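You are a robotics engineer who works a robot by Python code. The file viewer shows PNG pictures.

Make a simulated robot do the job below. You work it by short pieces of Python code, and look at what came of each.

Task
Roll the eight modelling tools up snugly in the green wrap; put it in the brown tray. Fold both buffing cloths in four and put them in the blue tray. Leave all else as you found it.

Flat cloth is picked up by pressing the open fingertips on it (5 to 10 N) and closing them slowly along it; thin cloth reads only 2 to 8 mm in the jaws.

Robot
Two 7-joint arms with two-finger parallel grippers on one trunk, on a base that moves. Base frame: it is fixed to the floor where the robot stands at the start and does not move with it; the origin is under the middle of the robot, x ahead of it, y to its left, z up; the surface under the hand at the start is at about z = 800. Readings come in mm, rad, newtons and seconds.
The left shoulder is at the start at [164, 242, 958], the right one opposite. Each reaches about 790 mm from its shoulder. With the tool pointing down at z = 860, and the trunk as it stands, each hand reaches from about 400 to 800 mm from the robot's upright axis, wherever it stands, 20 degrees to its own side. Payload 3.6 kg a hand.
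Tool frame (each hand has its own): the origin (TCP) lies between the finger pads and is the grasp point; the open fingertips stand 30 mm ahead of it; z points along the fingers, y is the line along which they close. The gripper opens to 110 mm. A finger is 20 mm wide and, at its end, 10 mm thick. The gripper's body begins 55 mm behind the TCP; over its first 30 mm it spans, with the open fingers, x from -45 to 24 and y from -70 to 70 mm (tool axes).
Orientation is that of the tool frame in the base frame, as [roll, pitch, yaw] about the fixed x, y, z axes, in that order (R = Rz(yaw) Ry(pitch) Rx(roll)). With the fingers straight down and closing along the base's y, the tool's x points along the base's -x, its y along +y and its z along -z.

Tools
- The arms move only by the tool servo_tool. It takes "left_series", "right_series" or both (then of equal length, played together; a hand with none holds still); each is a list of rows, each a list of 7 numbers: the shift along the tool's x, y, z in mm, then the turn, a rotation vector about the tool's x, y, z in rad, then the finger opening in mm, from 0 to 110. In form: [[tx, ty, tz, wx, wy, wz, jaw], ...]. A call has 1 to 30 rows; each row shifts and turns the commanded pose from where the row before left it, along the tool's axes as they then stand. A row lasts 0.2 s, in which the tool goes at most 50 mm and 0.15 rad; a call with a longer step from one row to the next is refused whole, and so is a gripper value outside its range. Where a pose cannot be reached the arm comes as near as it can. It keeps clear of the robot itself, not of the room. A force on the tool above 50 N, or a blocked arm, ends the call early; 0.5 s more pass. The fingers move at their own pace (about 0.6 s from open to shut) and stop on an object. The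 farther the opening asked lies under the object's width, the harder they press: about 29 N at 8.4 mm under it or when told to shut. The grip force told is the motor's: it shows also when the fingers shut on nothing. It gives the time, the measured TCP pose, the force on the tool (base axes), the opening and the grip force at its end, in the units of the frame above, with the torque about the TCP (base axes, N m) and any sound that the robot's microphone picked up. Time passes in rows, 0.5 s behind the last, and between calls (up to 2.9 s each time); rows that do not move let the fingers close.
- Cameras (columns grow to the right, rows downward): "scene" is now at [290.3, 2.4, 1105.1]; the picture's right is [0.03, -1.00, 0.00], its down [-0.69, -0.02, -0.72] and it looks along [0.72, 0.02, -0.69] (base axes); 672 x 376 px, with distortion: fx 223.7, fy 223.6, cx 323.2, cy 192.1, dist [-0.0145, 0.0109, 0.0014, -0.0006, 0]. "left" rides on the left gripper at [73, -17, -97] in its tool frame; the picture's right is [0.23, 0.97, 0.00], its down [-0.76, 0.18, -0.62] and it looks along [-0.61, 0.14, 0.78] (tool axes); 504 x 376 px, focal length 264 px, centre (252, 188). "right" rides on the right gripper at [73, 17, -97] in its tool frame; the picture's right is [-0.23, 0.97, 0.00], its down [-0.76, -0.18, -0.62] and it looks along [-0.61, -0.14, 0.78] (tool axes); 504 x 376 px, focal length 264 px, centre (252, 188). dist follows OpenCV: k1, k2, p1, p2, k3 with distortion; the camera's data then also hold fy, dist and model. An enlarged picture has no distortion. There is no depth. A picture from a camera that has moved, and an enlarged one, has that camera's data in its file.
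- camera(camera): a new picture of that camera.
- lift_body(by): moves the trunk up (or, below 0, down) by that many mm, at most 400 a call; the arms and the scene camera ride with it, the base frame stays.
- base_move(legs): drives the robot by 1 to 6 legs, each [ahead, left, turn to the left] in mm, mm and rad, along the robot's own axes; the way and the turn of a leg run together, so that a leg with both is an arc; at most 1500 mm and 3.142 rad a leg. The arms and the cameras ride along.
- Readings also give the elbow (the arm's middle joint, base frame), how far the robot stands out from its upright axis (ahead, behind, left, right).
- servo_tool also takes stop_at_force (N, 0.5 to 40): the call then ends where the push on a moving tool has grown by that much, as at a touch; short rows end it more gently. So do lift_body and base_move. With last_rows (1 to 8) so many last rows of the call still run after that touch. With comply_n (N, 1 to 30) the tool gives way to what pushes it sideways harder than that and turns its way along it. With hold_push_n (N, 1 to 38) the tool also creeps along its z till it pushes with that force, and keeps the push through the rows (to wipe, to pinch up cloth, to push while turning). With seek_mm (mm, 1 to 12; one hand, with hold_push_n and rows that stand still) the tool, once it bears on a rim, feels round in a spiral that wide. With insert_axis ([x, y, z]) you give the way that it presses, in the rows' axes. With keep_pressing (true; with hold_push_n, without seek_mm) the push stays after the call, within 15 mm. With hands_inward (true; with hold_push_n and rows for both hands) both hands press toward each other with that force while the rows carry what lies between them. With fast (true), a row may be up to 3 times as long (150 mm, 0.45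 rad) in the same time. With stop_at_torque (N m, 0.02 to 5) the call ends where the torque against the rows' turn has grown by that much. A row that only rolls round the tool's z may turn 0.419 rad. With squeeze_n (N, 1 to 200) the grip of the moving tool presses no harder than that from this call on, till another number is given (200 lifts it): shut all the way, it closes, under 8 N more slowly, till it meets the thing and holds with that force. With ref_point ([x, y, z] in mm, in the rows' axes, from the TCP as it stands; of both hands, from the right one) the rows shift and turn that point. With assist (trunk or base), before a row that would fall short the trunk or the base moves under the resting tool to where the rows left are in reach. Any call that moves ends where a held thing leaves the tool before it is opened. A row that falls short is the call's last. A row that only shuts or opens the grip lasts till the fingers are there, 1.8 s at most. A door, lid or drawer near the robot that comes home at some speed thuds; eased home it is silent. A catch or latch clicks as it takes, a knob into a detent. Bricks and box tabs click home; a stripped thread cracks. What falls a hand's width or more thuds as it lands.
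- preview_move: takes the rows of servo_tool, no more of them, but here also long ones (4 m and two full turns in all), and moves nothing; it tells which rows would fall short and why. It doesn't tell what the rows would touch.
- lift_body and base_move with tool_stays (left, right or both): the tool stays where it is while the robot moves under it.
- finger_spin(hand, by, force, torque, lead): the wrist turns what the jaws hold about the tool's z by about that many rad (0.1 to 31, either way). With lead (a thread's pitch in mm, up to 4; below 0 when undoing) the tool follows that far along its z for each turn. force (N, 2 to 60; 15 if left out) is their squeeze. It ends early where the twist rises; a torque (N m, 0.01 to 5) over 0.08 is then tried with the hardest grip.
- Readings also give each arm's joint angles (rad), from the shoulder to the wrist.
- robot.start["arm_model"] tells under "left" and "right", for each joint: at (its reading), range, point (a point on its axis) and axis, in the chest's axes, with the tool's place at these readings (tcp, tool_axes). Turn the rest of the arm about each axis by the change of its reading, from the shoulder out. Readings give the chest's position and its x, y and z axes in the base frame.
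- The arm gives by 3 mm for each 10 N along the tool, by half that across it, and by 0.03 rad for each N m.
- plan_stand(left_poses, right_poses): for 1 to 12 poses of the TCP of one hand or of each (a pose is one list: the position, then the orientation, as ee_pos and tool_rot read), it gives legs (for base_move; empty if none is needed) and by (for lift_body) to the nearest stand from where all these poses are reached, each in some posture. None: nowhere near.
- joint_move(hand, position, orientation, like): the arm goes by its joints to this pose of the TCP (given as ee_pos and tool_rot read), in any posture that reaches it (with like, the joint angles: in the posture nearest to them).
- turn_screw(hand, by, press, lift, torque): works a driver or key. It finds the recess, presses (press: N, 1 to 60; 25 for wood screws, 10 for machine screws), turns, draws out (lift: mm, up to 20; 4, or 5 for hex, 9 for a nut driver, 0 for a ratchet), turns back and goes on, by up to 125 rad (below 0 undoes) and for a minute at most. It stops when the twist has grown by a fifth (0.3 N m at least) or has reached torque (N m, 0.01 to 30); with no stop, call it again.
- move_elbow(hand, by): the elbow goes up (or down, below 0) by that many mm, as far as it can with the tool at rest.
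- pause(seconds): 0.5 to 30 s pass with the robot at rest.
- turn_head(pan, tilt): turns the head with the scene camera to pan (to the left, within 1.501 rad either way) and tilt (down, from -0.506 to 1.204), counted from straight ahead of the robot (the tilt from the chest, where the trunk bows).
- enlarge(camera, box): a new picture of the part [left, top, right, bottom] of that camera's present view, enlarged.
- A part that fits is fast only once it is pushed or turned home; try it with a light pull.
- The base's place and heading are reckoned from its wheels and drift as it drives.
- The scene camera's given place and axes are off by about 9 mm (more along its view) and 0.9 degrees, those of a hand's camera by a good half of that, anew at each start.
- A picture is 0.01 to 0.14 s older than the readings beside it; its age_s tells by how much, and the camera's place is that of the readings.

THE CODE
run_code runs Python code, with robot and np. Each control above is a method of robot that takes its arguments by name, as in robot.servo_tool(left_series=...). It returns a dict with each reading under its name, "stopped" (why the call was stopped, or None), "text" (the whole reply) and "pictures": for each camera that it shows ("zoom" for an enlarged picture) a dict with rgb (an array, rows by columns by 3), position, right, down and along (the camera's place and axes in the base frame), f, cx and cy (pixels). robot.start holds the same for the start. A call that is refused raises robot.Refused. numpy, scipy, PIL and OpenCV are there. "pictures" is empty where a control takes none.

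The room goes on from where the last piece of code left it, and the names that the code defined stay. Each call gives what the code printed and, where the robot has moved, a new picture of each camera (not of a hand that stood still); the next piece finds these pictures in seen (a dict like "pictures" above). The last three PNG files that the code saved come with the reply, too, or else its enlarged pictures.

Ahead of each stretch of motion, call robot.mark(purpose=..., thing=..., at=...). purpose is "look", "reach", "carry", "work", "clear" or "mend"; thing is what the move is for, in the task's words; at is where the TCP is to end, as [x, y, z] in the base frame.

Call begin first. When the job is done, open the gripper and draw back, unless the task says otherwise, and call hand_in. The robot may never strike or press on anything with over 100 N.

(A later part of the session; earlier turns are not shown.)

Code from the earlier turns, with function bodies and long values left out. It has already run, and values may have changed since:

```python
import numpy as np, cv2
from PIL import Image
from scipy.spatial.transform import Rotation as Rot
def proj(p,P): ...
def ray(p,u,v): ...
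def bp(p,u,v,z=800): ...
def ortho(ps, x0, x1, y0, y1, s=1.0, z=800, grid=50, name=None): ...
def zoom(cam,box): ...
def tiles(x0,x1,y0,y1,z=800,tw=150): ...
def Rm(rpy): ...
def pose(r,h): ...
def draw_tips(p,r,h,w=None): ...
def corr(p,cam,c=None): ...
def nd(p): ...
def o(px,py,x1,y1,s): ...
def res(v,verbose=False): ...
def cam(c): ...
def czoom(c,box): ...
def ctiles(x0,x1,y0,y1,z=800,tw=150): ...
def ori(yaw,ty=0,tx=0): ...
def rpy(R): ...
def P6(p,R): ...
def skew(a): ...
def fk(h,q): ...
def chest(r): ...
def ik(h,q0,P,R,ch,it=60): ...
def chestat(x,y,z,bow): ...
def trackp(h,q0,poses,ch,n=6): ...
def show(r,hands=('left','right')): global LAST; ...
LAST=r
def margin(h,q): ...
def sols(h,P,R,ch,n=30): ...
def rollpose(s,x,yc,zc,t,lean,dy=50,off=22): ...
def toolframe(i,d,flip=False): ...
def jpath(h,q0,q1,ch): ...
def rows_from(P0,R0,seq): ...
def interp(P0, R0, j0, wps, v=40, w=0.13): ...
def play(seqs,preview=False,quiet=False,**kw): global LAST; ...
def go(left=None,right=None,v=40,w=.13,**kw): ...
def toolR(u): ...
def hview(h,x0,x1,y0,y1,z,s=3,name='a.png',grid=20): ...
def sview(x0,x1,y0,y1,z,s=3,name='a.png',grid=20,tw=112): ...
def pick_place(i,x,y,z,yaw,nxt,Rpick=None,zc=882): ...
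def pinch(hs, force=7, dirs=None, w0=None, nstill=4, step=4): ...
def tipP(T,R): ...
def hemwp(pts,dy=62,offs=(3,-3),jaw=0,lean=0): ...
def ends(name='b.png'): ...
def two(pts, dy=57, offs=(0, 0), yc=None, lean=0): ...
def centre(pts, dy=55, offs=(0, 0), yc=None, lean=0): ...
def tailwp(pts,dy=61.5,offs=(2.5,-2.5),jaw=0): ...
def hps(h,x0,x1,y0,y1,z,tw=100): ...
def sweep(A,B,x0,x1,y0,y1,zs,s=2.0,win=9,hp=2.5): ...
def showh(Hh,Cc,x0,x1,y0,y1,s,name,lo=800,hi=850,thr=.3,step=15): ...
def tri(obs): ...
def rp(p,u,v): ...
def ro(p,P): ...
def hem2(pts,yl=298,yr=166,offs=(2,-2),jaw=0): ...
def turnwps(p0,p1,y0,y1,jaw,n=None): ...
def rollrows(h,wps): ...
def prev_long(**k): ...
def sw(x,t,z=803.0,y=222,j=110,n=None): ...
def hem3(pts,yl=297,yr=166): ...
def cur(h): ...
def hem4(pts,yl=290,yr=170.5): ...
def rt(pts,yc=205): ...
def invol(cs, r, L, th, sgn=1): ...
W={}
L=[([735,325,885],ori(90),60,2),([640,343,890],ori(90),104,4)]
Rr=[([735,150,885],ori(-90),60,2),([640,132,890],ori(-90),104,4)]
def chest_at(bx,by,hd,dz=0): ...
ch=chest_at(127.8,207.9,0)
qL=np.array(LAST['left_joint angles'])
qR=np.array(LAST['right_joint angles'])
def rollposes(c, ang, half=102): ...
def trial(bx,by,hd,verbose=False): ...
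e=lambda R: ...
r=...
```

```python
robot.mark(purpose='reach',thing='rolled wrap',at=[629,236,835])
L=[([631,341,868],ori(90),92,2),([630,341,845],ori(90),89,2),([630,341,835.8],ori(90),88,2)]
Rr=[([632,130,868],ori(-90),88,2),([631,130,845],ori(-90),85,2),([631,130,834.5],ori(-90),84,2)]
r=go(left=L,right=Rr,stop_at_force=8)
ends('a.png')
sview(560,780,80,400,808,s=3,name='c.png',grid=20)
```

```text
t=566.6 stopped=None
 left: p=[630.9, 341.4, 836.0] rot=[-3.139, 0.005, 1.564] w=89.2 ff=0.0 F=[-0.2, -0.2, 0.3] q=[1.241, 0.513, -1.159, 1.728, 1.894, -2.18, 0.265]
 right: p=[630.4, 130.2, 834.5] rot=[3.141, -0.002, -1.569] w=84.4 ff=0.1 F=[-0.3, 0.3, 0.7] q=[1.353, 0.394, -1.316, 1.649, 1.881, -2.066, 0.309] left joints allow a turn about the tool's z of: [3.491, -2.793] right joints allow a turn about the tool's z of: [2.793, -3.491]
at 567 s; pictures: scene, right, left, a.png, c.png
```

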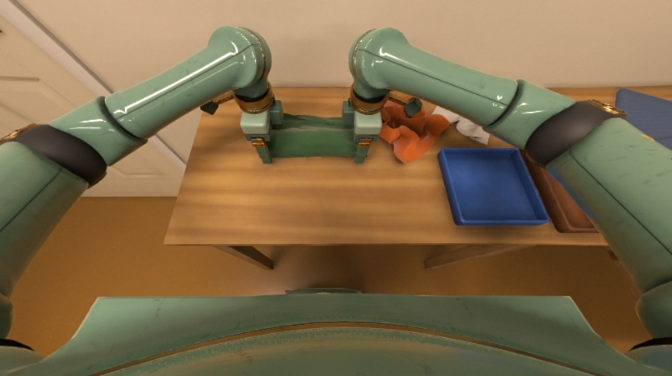

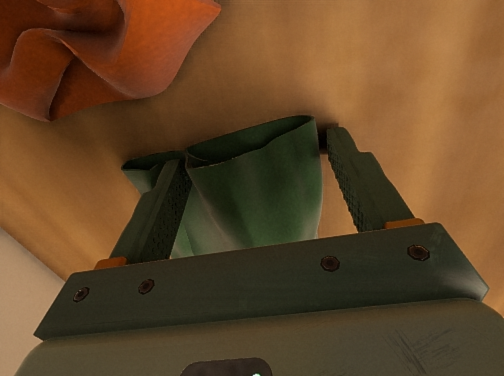

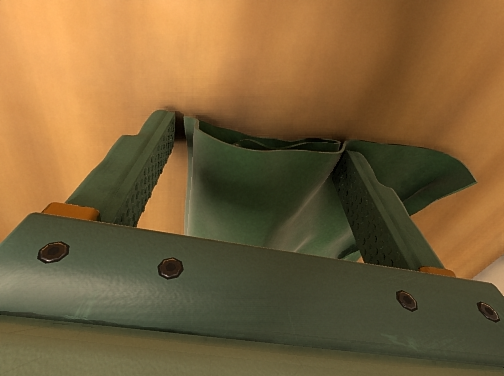

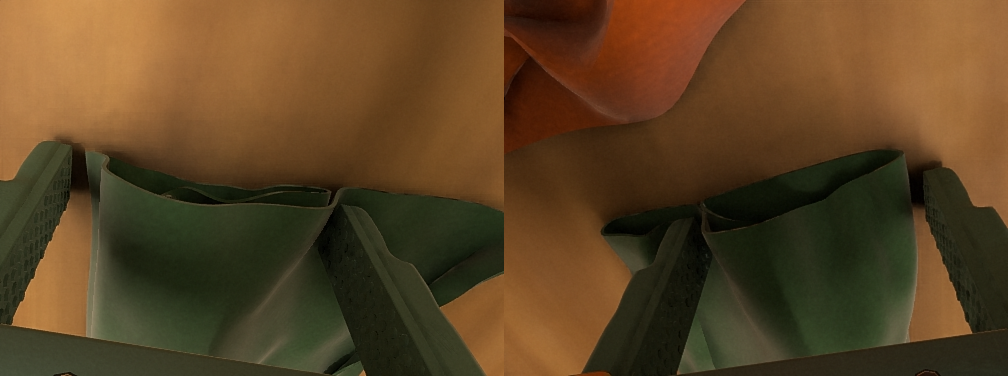

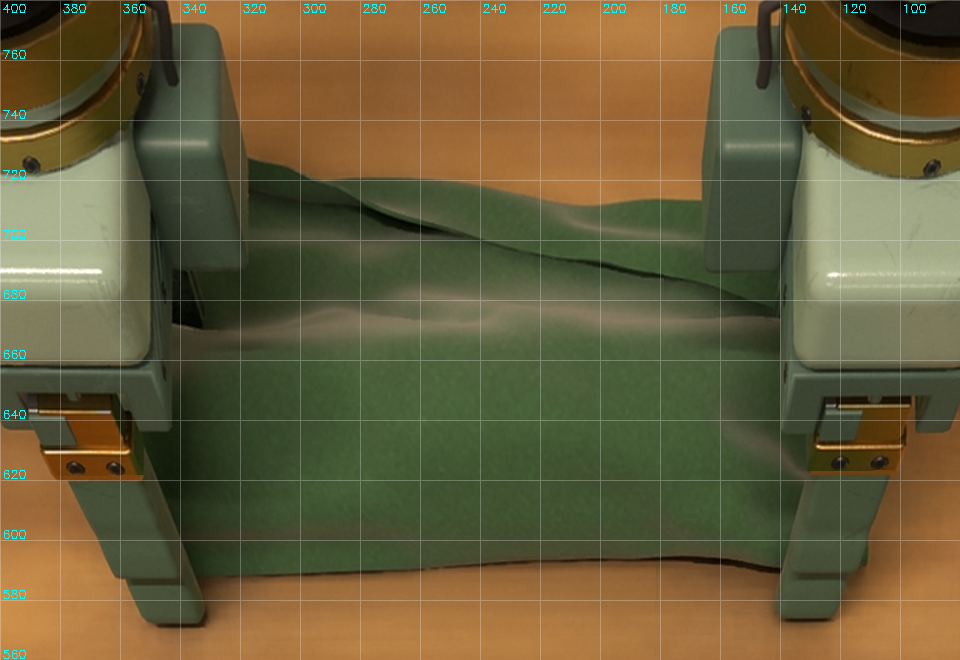

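```python
L=[([630,338.5,834.6],ori(90),74,3),([629,337.5,834.6],ori(90),36,9),([629,337.5,834.6],ori(90),36,2)]
Rr=[([630.5,132,833.2],ori(-90),72,3),([630,134,833.2],ori(-90),36,9),([630,134,833.2],ori(-90),36,2)]
r=go(left=L,right=Rr,squeeze_n=14)
ends('a.png')
sview(560,780,80,400,808,s=3,name='c.png',grid=20)
```

```text
t=571.7 stopped=None
 left: p=[629.0, 336.7, 834.6] rot=[3.141, -0.002, 1.569] w=35.6 ff=0.5 F=[-0.2, -0.1, 0.3] q=[1.227, 0.497, -1.15, 1.73, 1.887, -2.201, 0.291]
 right: p=[630.3, 133.6, 833.3] rot=[3.138, -0.002, -1.569] w=35.8 ff=0.3 F=[-0.7, 0.2, 0.4] q=[1.351, 0.382, -1.319, 1.637, 1.88, -2.065, 0.307] left joints allow a turn about the tool's z of: [3.491, -2.793] right joints allow a turn about the tool's z of: [2.793, -3.491]
at 572 s; pictures: scene, right, left, a.png, c.png
```

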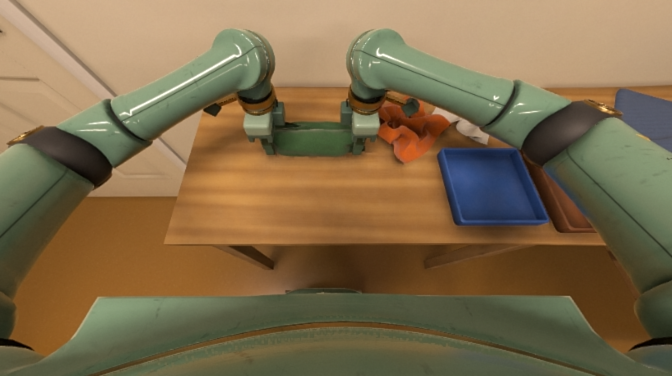

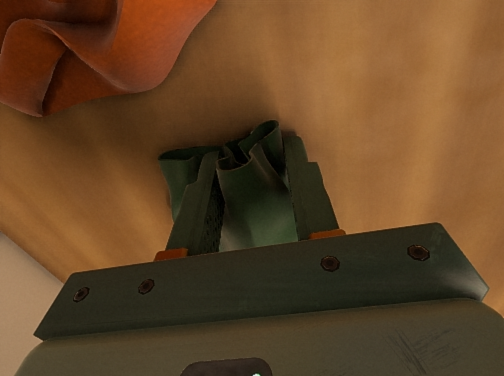

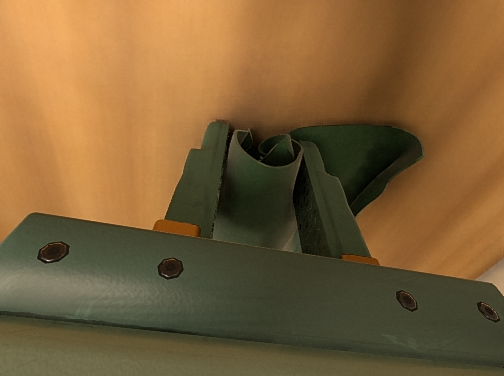

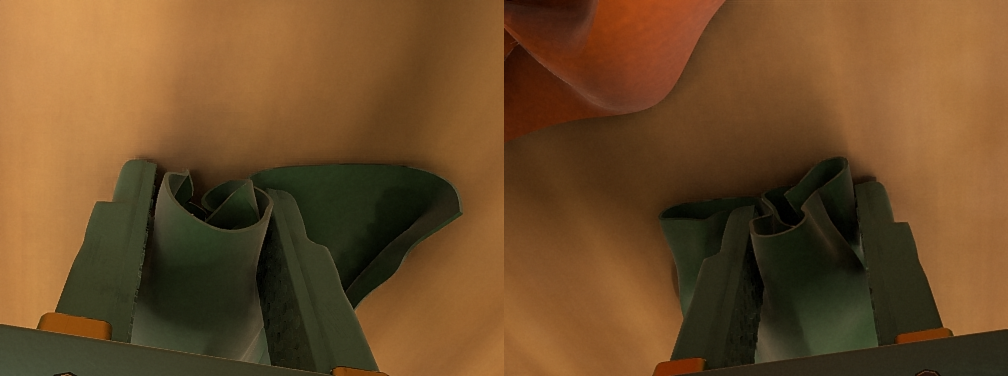

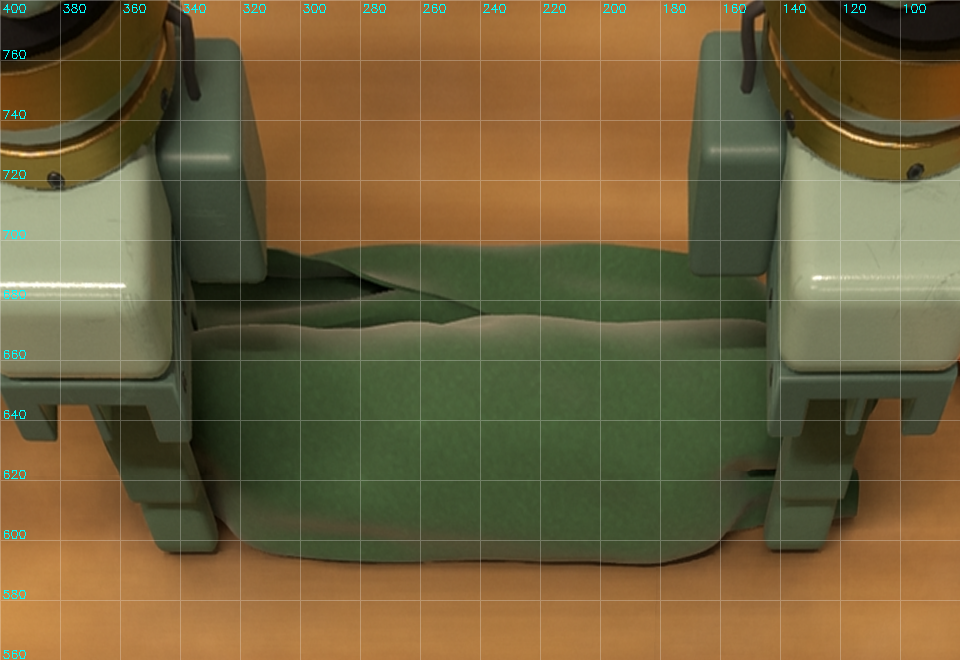

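```python
L=[([629,336.5,834.6],ori(90),12,6),([629,336.5,834.6],ori(90),0,5)]
Rr=[([630,135,833.2],ori(-90),12,6),([630,135,833.2],ori(-90),0,5)]
r=go(left=L,right=Rr)
ends('a.png')
sview(560,780,80,400,808,s=3,name='c.png',grid=20)
zl=czoom('left',[200,90,360,210]); zr=czoom('right',[170,90,330,210]); Image.fromarray(np.hstack([zl['rgb'],zr['rgb']])).save('b.png')
```

```text
t=580.1 stopped=None
 left: p=[628.2, 336.3, 834.3] rot=[-3.142, 0.002, 1.578] w=7.6 ff=13.8 F=[0.1, -1.4, 2.0] q=[1.227, 0.497, -1.15, 1.731, 1.887, -2.196, 0.298]
 right: p=[629.8, 135.1, 833.5] rot=[-3.138, 0.005, -1.571] w=8.4 ff=13.0 F=[-0.2, 2.0, 2.1] q=[1.349, 0.384, -1.318, 1.646, 1.869, -2.056, 0.309] left joints allow a turn about the tool's z of: [3.491, -2.793] right joints allow a turn about the tool's z of: [2.793, -3.491]
at 581 s; pictures: scene, right, left, a.png, c.png, b.png
```

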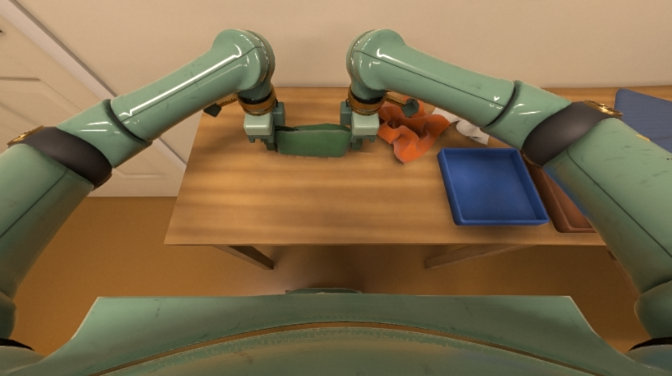

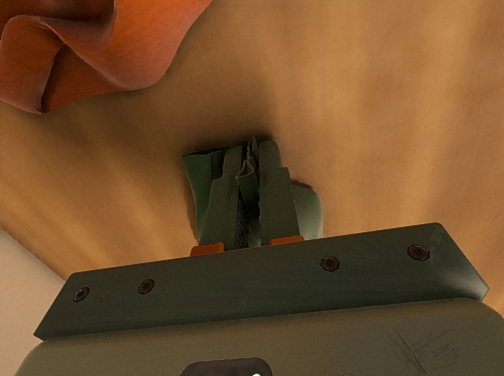

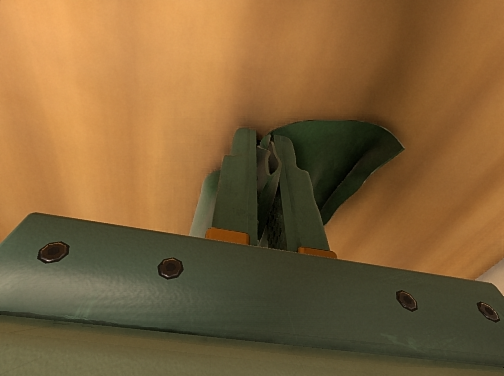

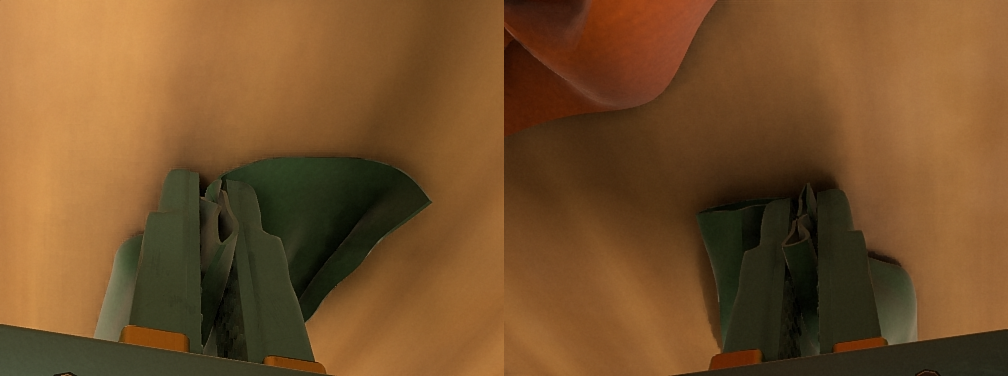

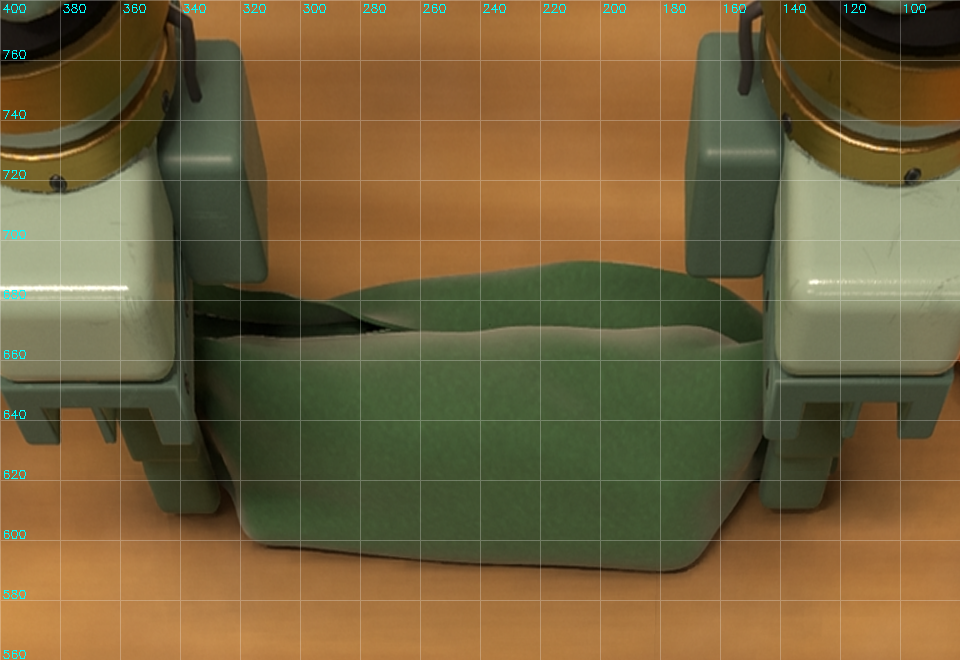

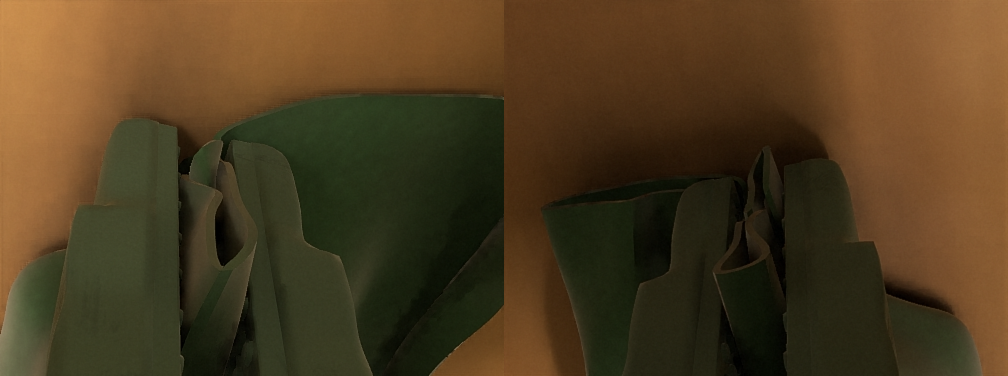

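```python
robot.mark(purpose='carry',thing='rolled wrap',at=[584,-329,840])
L=[([629,336,845],ori(90),0,3),([629,335,868],ori(90),0,5),([629,335,868],ori(90),0,2)]
Rr=[([630,135.5,843.7],ori(-90),0,3),([630,136.5,866.7],ori(-90),0,5),([630,136.5,866.7],ori(-90),0,2)]
r=go(left=L,right=Rr)
ends('a.png')
z=czoom('scene',[255,100,385,175]); Image.fromarray(z['rgb']).resize((1008,564),Image.LANCZOS).save('c.png')
```

```text
t=583.0 stopped=None
 left: p=[630.2, 335.2, 867.9] rot=[-3.138, -0.009, 1.569] w=7.2 ff=13.6 F=[-0.3, -0.7, -0.6] q=[1.33, 0.504, -1.185, 1.749, 2.009, -2.244, 0.361]
 right: p=[630.2, 136.6, 866.4] rot=[3.136, -0.007, -1.571] w=8.0 ff=14.2 F=[-0.3, 0.4, -1.0] q=[1.44, 0.382, -1.335, 1.66, 1.988, -2.108, 0.37] left joints allow a turn about the tool's z of: [3.665, -2.793] right joints allow a turn about the tool's z of: [2.793, -3.665]
at 584 s; pictures: scene, right, left, a.png, c.png
```

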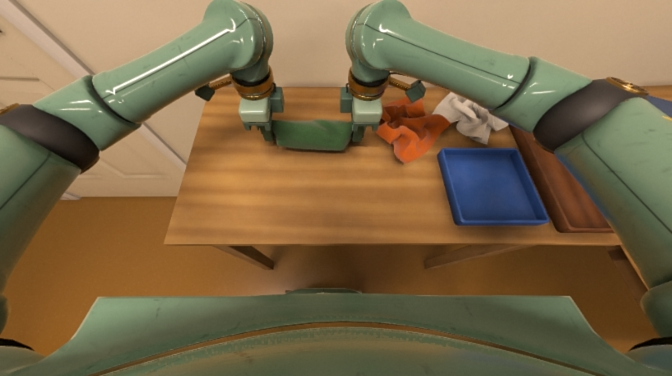

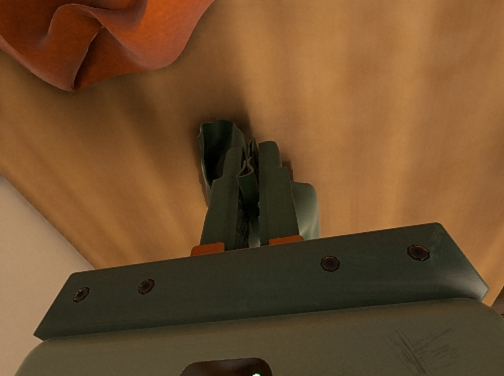

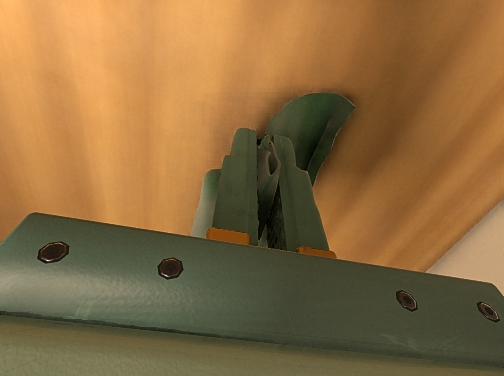

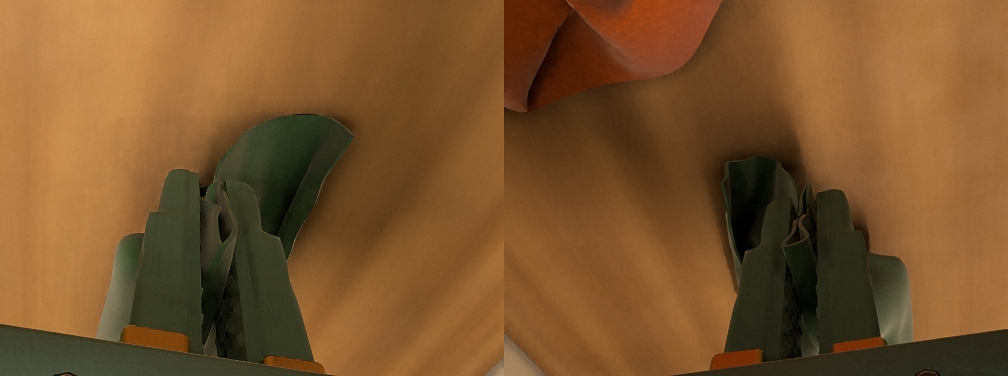

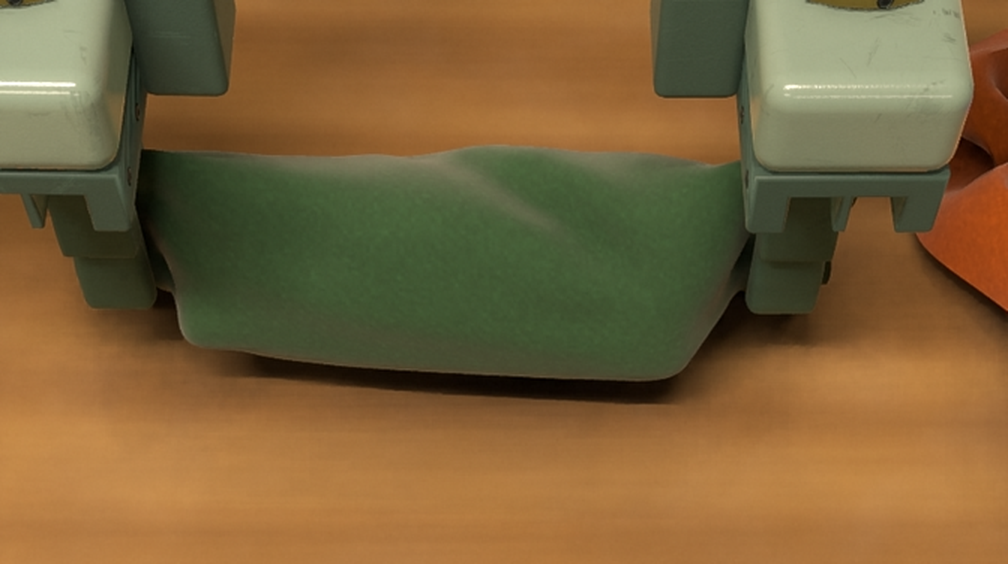

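```python
HALF=99.6
def rollseq(path,half=None,tilt=0):
    # path: list of (centre, angle); one row each
    half=HALF if half is None else half
    S={'left':[],'right':[]}
    for c,a in path:
        (pl_,Rl),(pr_,Rr_)=rollposes(c,a,half)
        S['left'].append((pl_+[0,0,.7],Rl,0)); S['right'].append((pr_-[0,0,.7],Rr_,0))
    return S
ease=lambda s: s*s*(3-2*s)
c0=np.array([630.2,235.9,867.2]); c1=np.array([636,345,945.])
path=[]
for s in np.linspace(0,1,17)[1:]:
    u=ease(s); uz=ease(min(1,s*1.6))
    path.append((np.r_[c0[:2]+(c1-c0)[:2]*u,c0[2]+(c1-c0)[2]*uz],-45*u))
S=rollseq(path)
play(S,preview=True)
r=play(S)
z=czoom('scene',[200,40,380,160]); Image.fromarray(z['rgb']).resize((1008,672),Image.LANCZOS).save('c.png')
```

```text
every row is in reach
t=587.8 stopped=None
 left: p=[705.3, 415.9, 945.5] rot=[3.138, 0.002, 0.787] w=7.2 ff=12.8 F=[-0.6, -0.5, -0.4] q=[1.468, 0.553, -1.03, 1.473, 2.192, -2.436, -0.621]
 right: p=[566.0, 275.1, 944.5] rot=[-3.14, 0.003, -2.358] w=7.4 ff=12.8 F=[0.2, 0.7, -1.0] q=[1.787, 0.031, -1.539, 1.599, 2.213, -1.955, 1.421] left joints allow a turn about the tool's z of: [2.618, -4.363] right joints allow a turn about the tool's z of: [2.269, -4.887]
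at 588 s; pictures: scene, right, left, c.png
```

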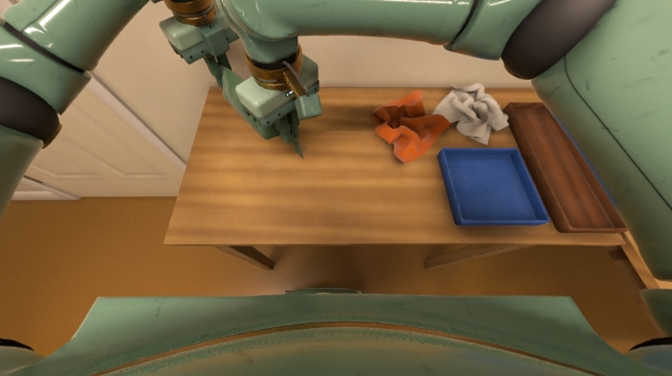

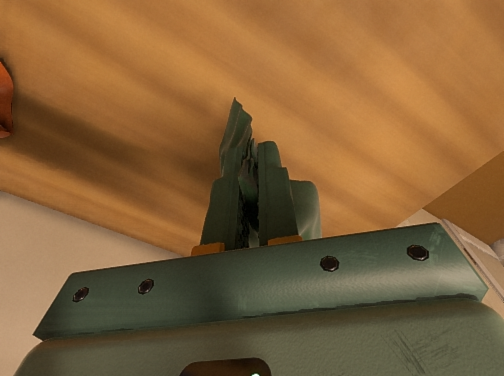

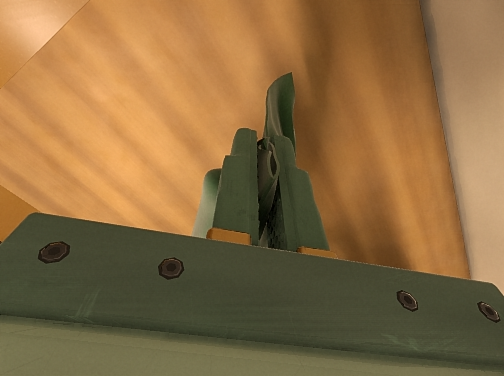

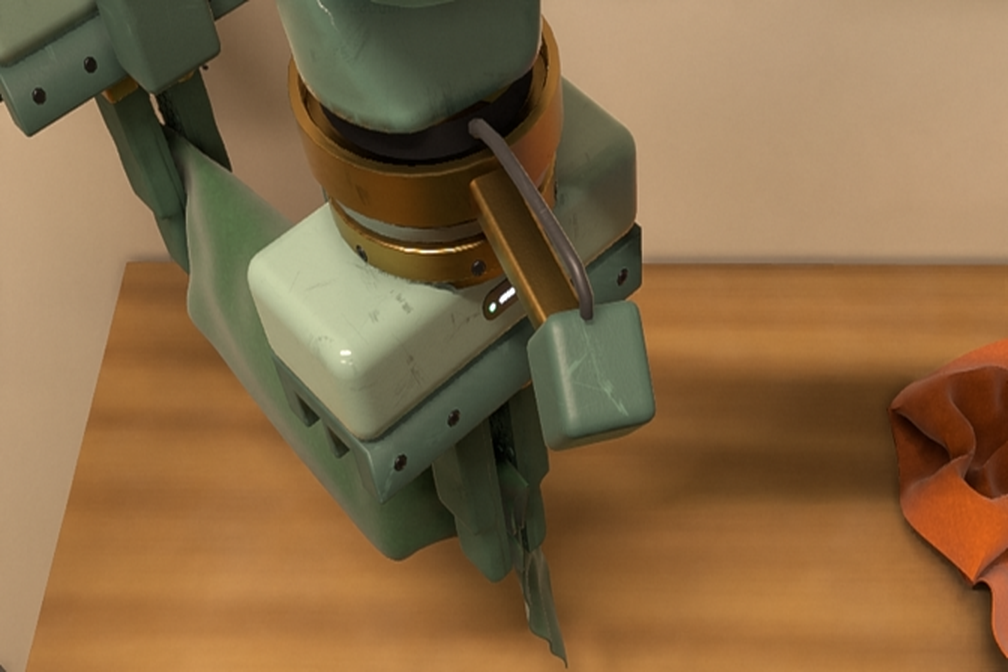

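```python
pr=cam('right'); ps=cam('scene'); pl=cam('left')
print('tail corner',tri([rp(pr,235,98),rp(z,566*z['rgb'].shape[1]/1008,667*z['rgb'].shape[0]/672)]))
def leg(b0,b1):
    th=b1[2]-b0[2]; d=Rot.from_euler('z',-b0[2]).apply([b1[0]-b0[0],b1[1]-b0[1],0])[:2]
    if abs(th)<1e-4: return [float(d[0]),float(d[1]),0.]
    V=np.array([[np.sin(th),-(1-np.cos(th))],[1-np.cos(th),np.sin(th)]])/th
    a=np.linalg.solve(V,d); return [float(a[0]),float(a[1]),float(th)]
def along(b0,lg,s):
    th=lg[2]*s; V=np.array([[np.sin(th),-(1-np.cos(th))],[1-np.cos(th),np.sin(th)]])/th if abs(th)>1e-6 else np.eye(2)
    d=Rot.from_euler('z',b0[2]).apply(np.r_[V@(np.array(lg[:2])*s),0]); return [b0[0]+d[0],b0[1]+d[1],b0[2]+th]
b0=LAST['robot x, y, heading']; bs=[b0,[84,112,np.radians(-22)],[122,-4,np.radians(-45)]]
legs=[leg(bs[i],bs[i+1]) for i in range(2)]; print(legs)
for i in range(2):
    for s in (.25,.5,.75,1):
        b=along(bs[i],legs[i],s); f=lambda P: Rot.from_euler('z',b[2]).apply(np.array(P)-[b0[0],b0[1],0])+[b[0],b[1],0]
        print(np.round(b,2),'cam',np.round(f(pl['position'])),'roll',np.round(f([636,345,945])),'elbows',np.round(f(LAST['left_elbow'])),np.round(f(LAST['right_elbow'])))
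```

```text
tail corner (array([569. , 257.7, 832.2]), [0.2, 0.2])
[[-24.84905759191935, -103.12784085777083, -0.3839724354387525], [96.35802392644416, -76.26820517246439, -0.4014257279586958]]
[120.36 182.46  -0.1 ] cam [ 753.  393. 1037.] roll [639. 270. 945.] elbows [ 520.  532. 1051.] [ 504.  -76. 1125.]
[110.52 157.84  -0.19] cam [ 760.  307. 1037.] roll [636. 195. 945.] elbows [ 542.  467. 1051.] [ 467. -137. 1125.]
[ 98.36 134.28  -0.29] cam [ 759.  221. 1037.] roll [625. 121. 945.] elbows [ 557.  401. 1051.] [ 425. -193. 1125.]
[ 84.   112.    -0.38] cam [ 750.  135. 1037.] roll [607.  49. 945.] elbows [ 567.  333. 1051.] [ 378. -245. 1125.]
[97.83 84.58 -0.48] cam [ 763.   40. 1037.] roll [611. -31. 945.] elbows [ 600.  257. 1051.] [ 355. -300. 1125.]
[108.84  55.91  -0.58] cam [ 766.  -55. 1037.] roll [ 608. -110.  945.] elbows [ 626.  177. 1051.] [ 326. -353. 1125.]
[116.92  26.29  -0.69] cam [ 760. -150. 1037.] roll [ 597. -189.  945.] elbows [ 643.   95. 1051.] [ 292. -402. 1125.]
[122.    -4.    -0.79] cam [ 744. -243. 1037.] roll [ 578. -266.  945.] elbows [ 653.   11. 1051.] [ 253. -447. 1125.]
at 588 s; pictures: none, as the robot has not moved
```

```python
robot.mark(purpose='carry',thing='rolled wrap',at=[584,-329,840])
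S=rollseq([([636,345,945+25*ease(s)],-45) for s in (.25,.5,.75,1)])
r=play(S,quiet=True)
r=robot.base_move(legs=legs); show(r); print(r['robot x, y, heading'])
ps=cam('scene'); Image.fromarray(ps['rgb']).resize((1344,752),Image.LANCZOS).save('a.png')
```

```text
t=593.9 stopped=None
 left: p=[683.9, -248.6, 971.0] rot=[3.138, 0.002, 0.024] w=7.0 ff=12.0 F=[-0.8, -0.1, -0.9] q=[1.546, 0.555, -1.068, 1.456, 2.274, -2.463, -0.59]
 right: p=[483.6, -252.5, 969.4] rot=[3.141, 0.002, -3.119] w=6.8 ff=13.5 F=[0.3, 0.2, -0.9] q=[1.847, 0.033, -1.525, 1.599, 2.285, -1.974, 1.429]
[121.8, 3.6, -0.766]
at 594 s; pictures: scene, right, left, a.png
```

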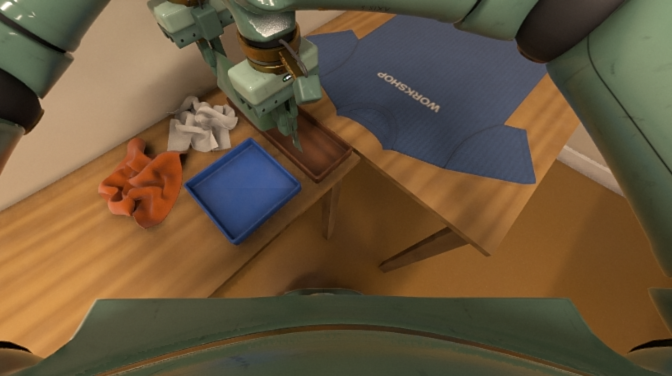

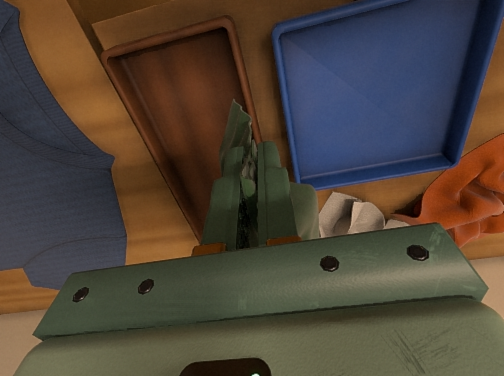

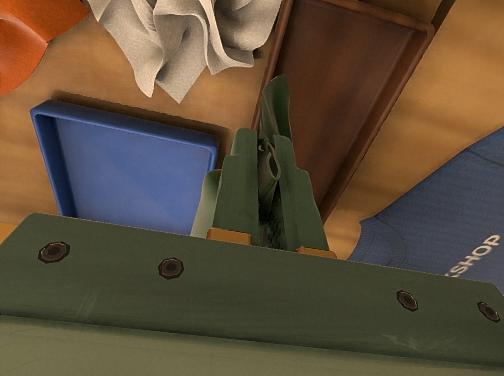

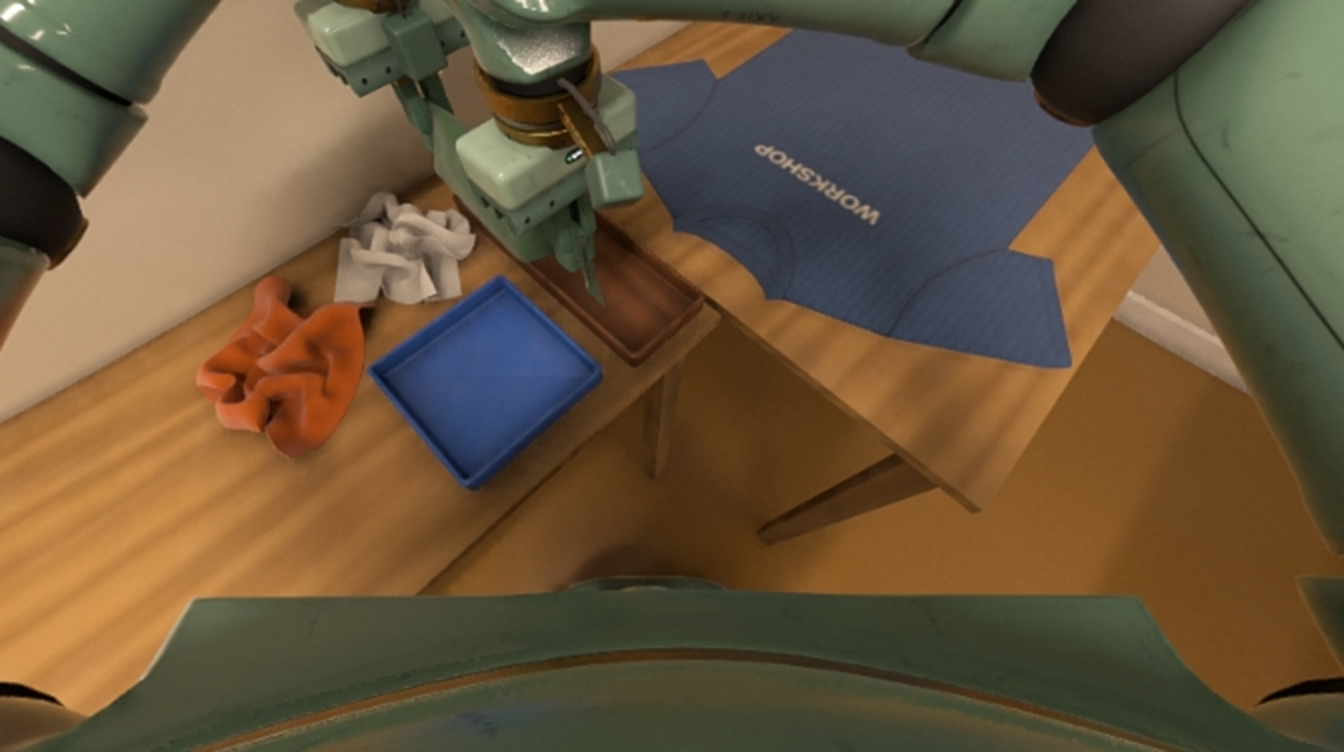

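```python
hview('right',380,640,-420,-200,825,s=3.5,name='a.png',grid=20)
hview('left',540,800,-420,-200,825,s=3.5,name='b.png',grid=20)
pr=cam('right'); pl=cam('left'); ps=cam('scene')
zs=czoom('scene',[190,20,370,190]); Image.fromarray(zs['rgb']).resize((zs['rgb'].shape[1]*2,zs['rgb'].shape[0]*2),Image.LANCZOS).save('c.png'); print(zs['rgb'].shape)
```

```text
(378, 672, 3)
at 596 s; pictures: a.png, b.png, c.png
```

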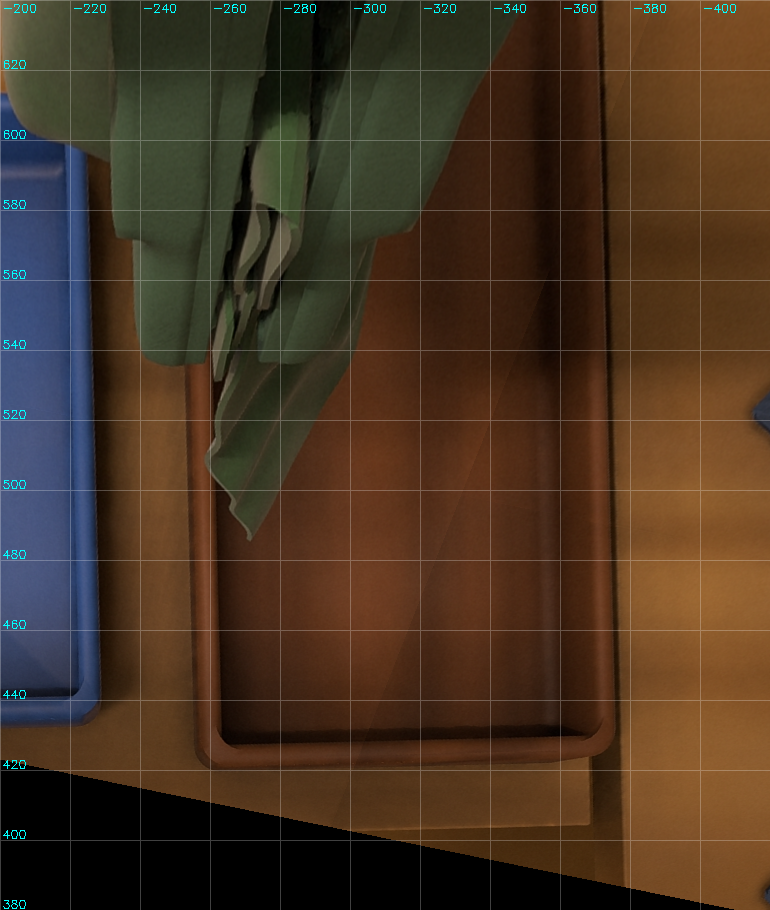

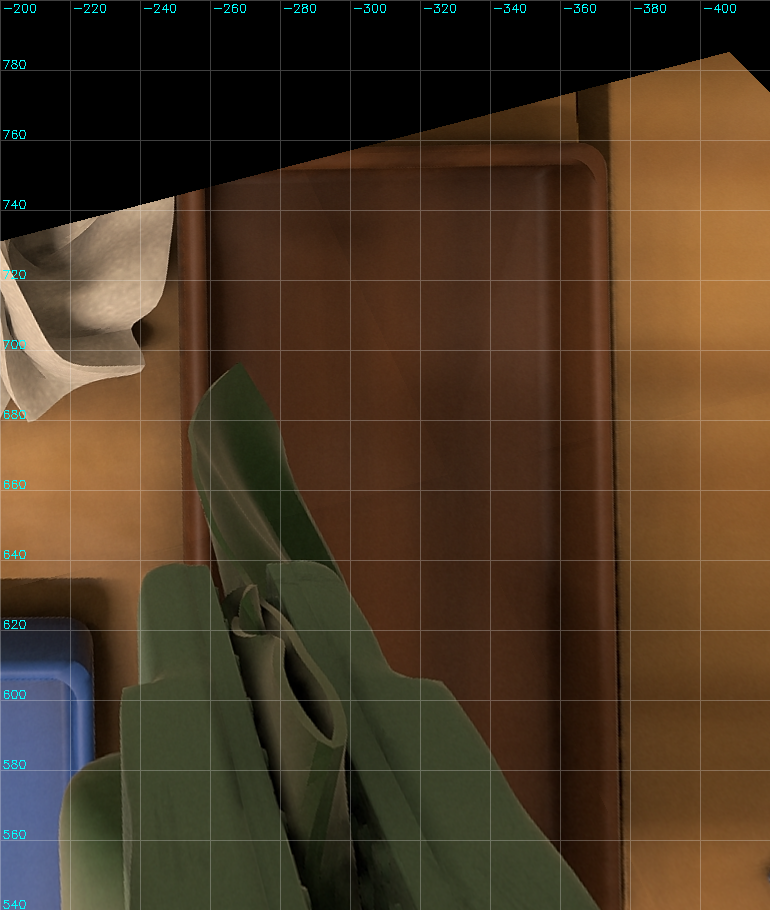

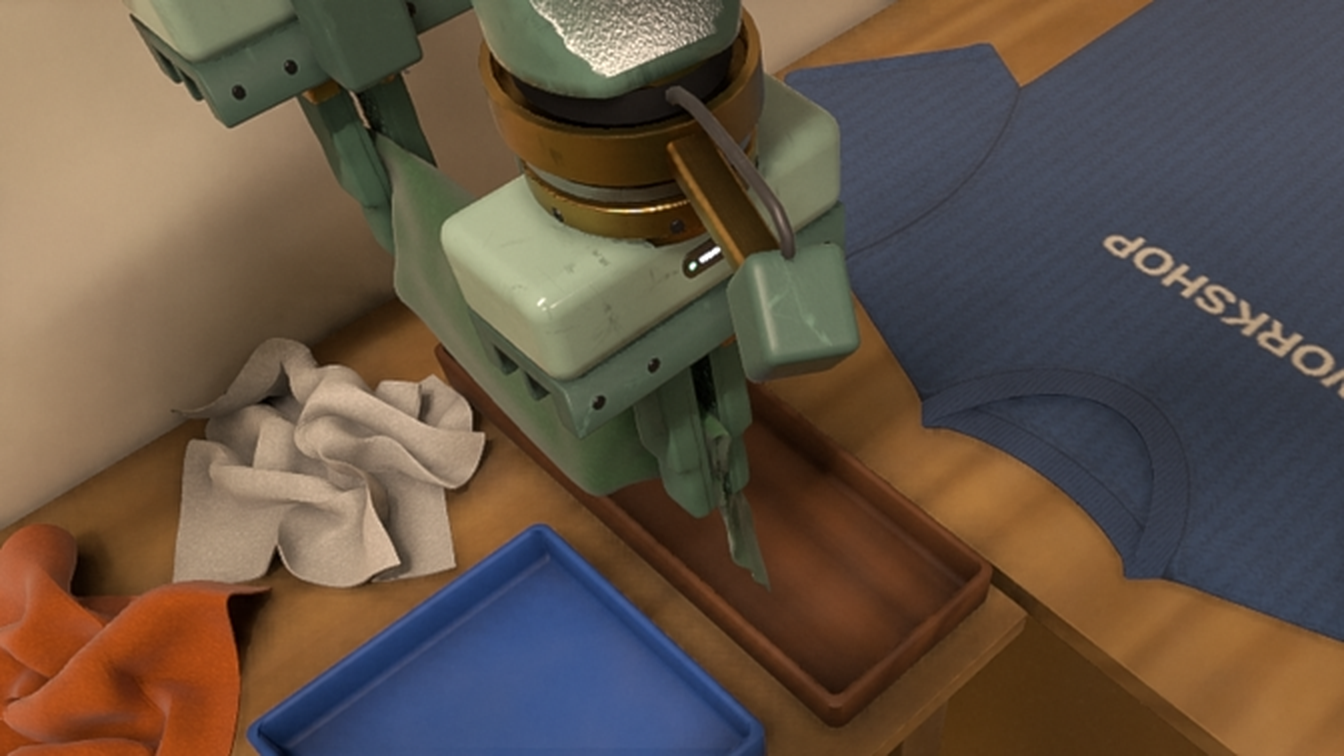

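```python
robot.mark(purpose='carry',thing='rolled wrap',at=[590,-322,842])
PL,RL=cur('left'); PR,RR=cur('right')
c0=(PL+PR)/2; a0=np.degrees(np.arctan2(*(PL-PR)[[1,0]]))-90; print(c0,a0,np.linalg.norm(PL-PR)/2)
HALF=100.0
keys=[(c0,a0),([587,-256,955],-89.1),([590,-261,935],-89.3),([590,-265,921],-89.3),([590,-280,909],-89.3),([590,-301,890],-89.3)]
path=[]
for (p0,b0_),(p1,b1_),n in zip(keys[:-1],keys[1:],(3,2,2,3,4)):
    for k in range(1,n+1): path.append((np.array(p0)+(np.array(p1)-np.array(p0))*k/n,b0_+(b1_-b0_)*k/n))
S=rollseq(path)
play(S,preview=True)
r=play(S)
ends('a.png')
zs=czoom('scene',[215,70,375,190]); Image.fromarray(zs['rgb']).resize((1008,567),Image.LANCZOS).save('c.png')
```

```text
[ 583.75 -250.55  970.2 ] -88.8845466372257 100.17217677578937
every row is in reach
t=599.0 stopped=None
 left: p=[690.1, -298.9, 890.0] rot=[3.14, 0.0, 0.014] w=7.0 ff=12.0 F=[-0.5, 0.1, -0.7] q=[1.388, 0.349, -0.969, 1.189, 1.883, -2.302, -0.866]
 right: p=[489.8, -301.2, 888.9] rot=[3.14, 0.0, -3.128] w=6.8 ff=13.7 F=[0.4, 0.1, -1.1] q=[1.662, 0.113, -1.564, 1.539, 2.063, -1.894, 1.255] left joints allow a turn about the tool's z of: [2.269, -4.014] right joints allow a turn about the tool's z of: [2.443, -4.712]
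at 599 s; pictures: scene, right, left, a.png, c.png
```

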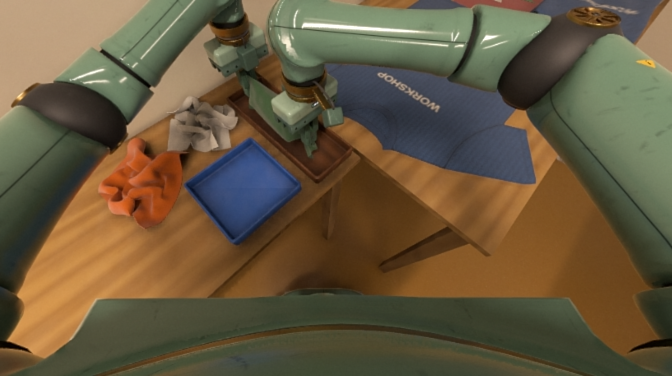

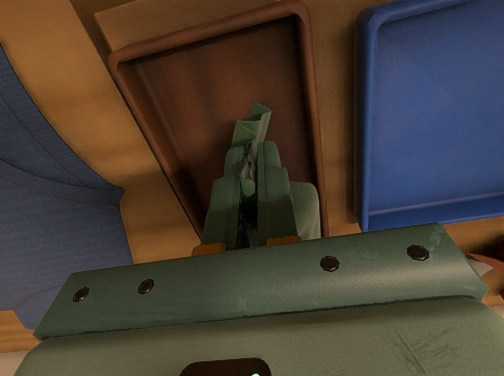

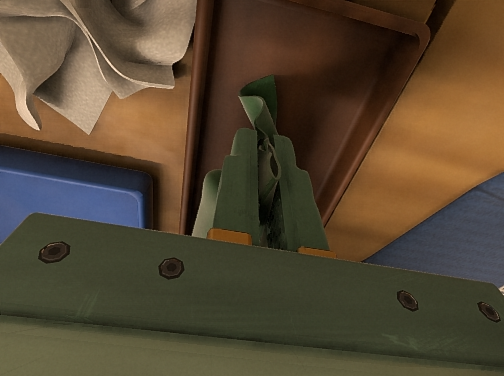

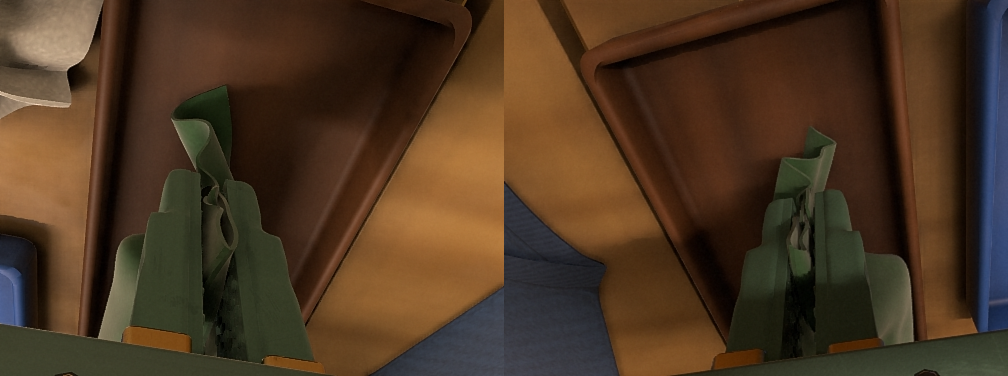

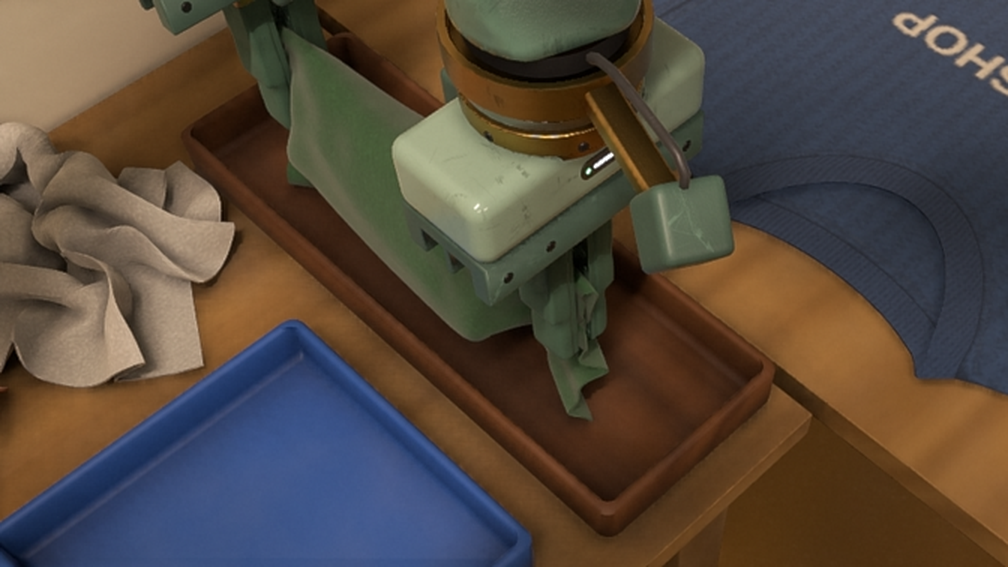

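```python
keys=[([590,-301,890],-89.3),([590,-322,878],-89.3),([590,-328,864],-89.3),([590,-327,852],-89.3)]
path=[]
for (p0,b0_),(p1,b1_),n in zip(keys[:-1],keys[1:],(4,3,3)):
    for k in range(1,n+1): path.append((np.array(p0)+(np.array(p1)-np.array(p0))*k/n,b0_+(b1_-b0_)*k/n))
S=rollseq(path+[path[-1]]*2)
r=play(S,stop_at_force=8)
ends('a.png')
zs=czoom('scene',[215,70,375,190]); Image.fromarray(zs['rgb']).resize((1008,567),Image.LANCZOS).save('c.png')
```

```text
t=601.8 stopped=None
 left: p=[689.5, -325.5, 853.6] rot=[3.14, 0.0, 0.014] w=6.8 ff=13.8 F=[-0.6, 0.1, -0.1] q=[1.363, 0.239, -0.956, 1.004, 1.702, -2.157, -1.03]
 right: p=[490.0, -328.2, 852.1] rot=[3.14, 0.002, -3.128] w=6.8 ff=13.3 F=[0.0, 0.3, 0.7] q=[1.566, 0.152, -1.548, 1.489, 1.957, -1.869, 1.154] left joints allow a turn about the tool's z of: [1.92, -4.014] right joints allow a turn about the tool's z of: [2.443, -4.538]
at 602 s; pictures: scene, right, left, a.png, c.png
```

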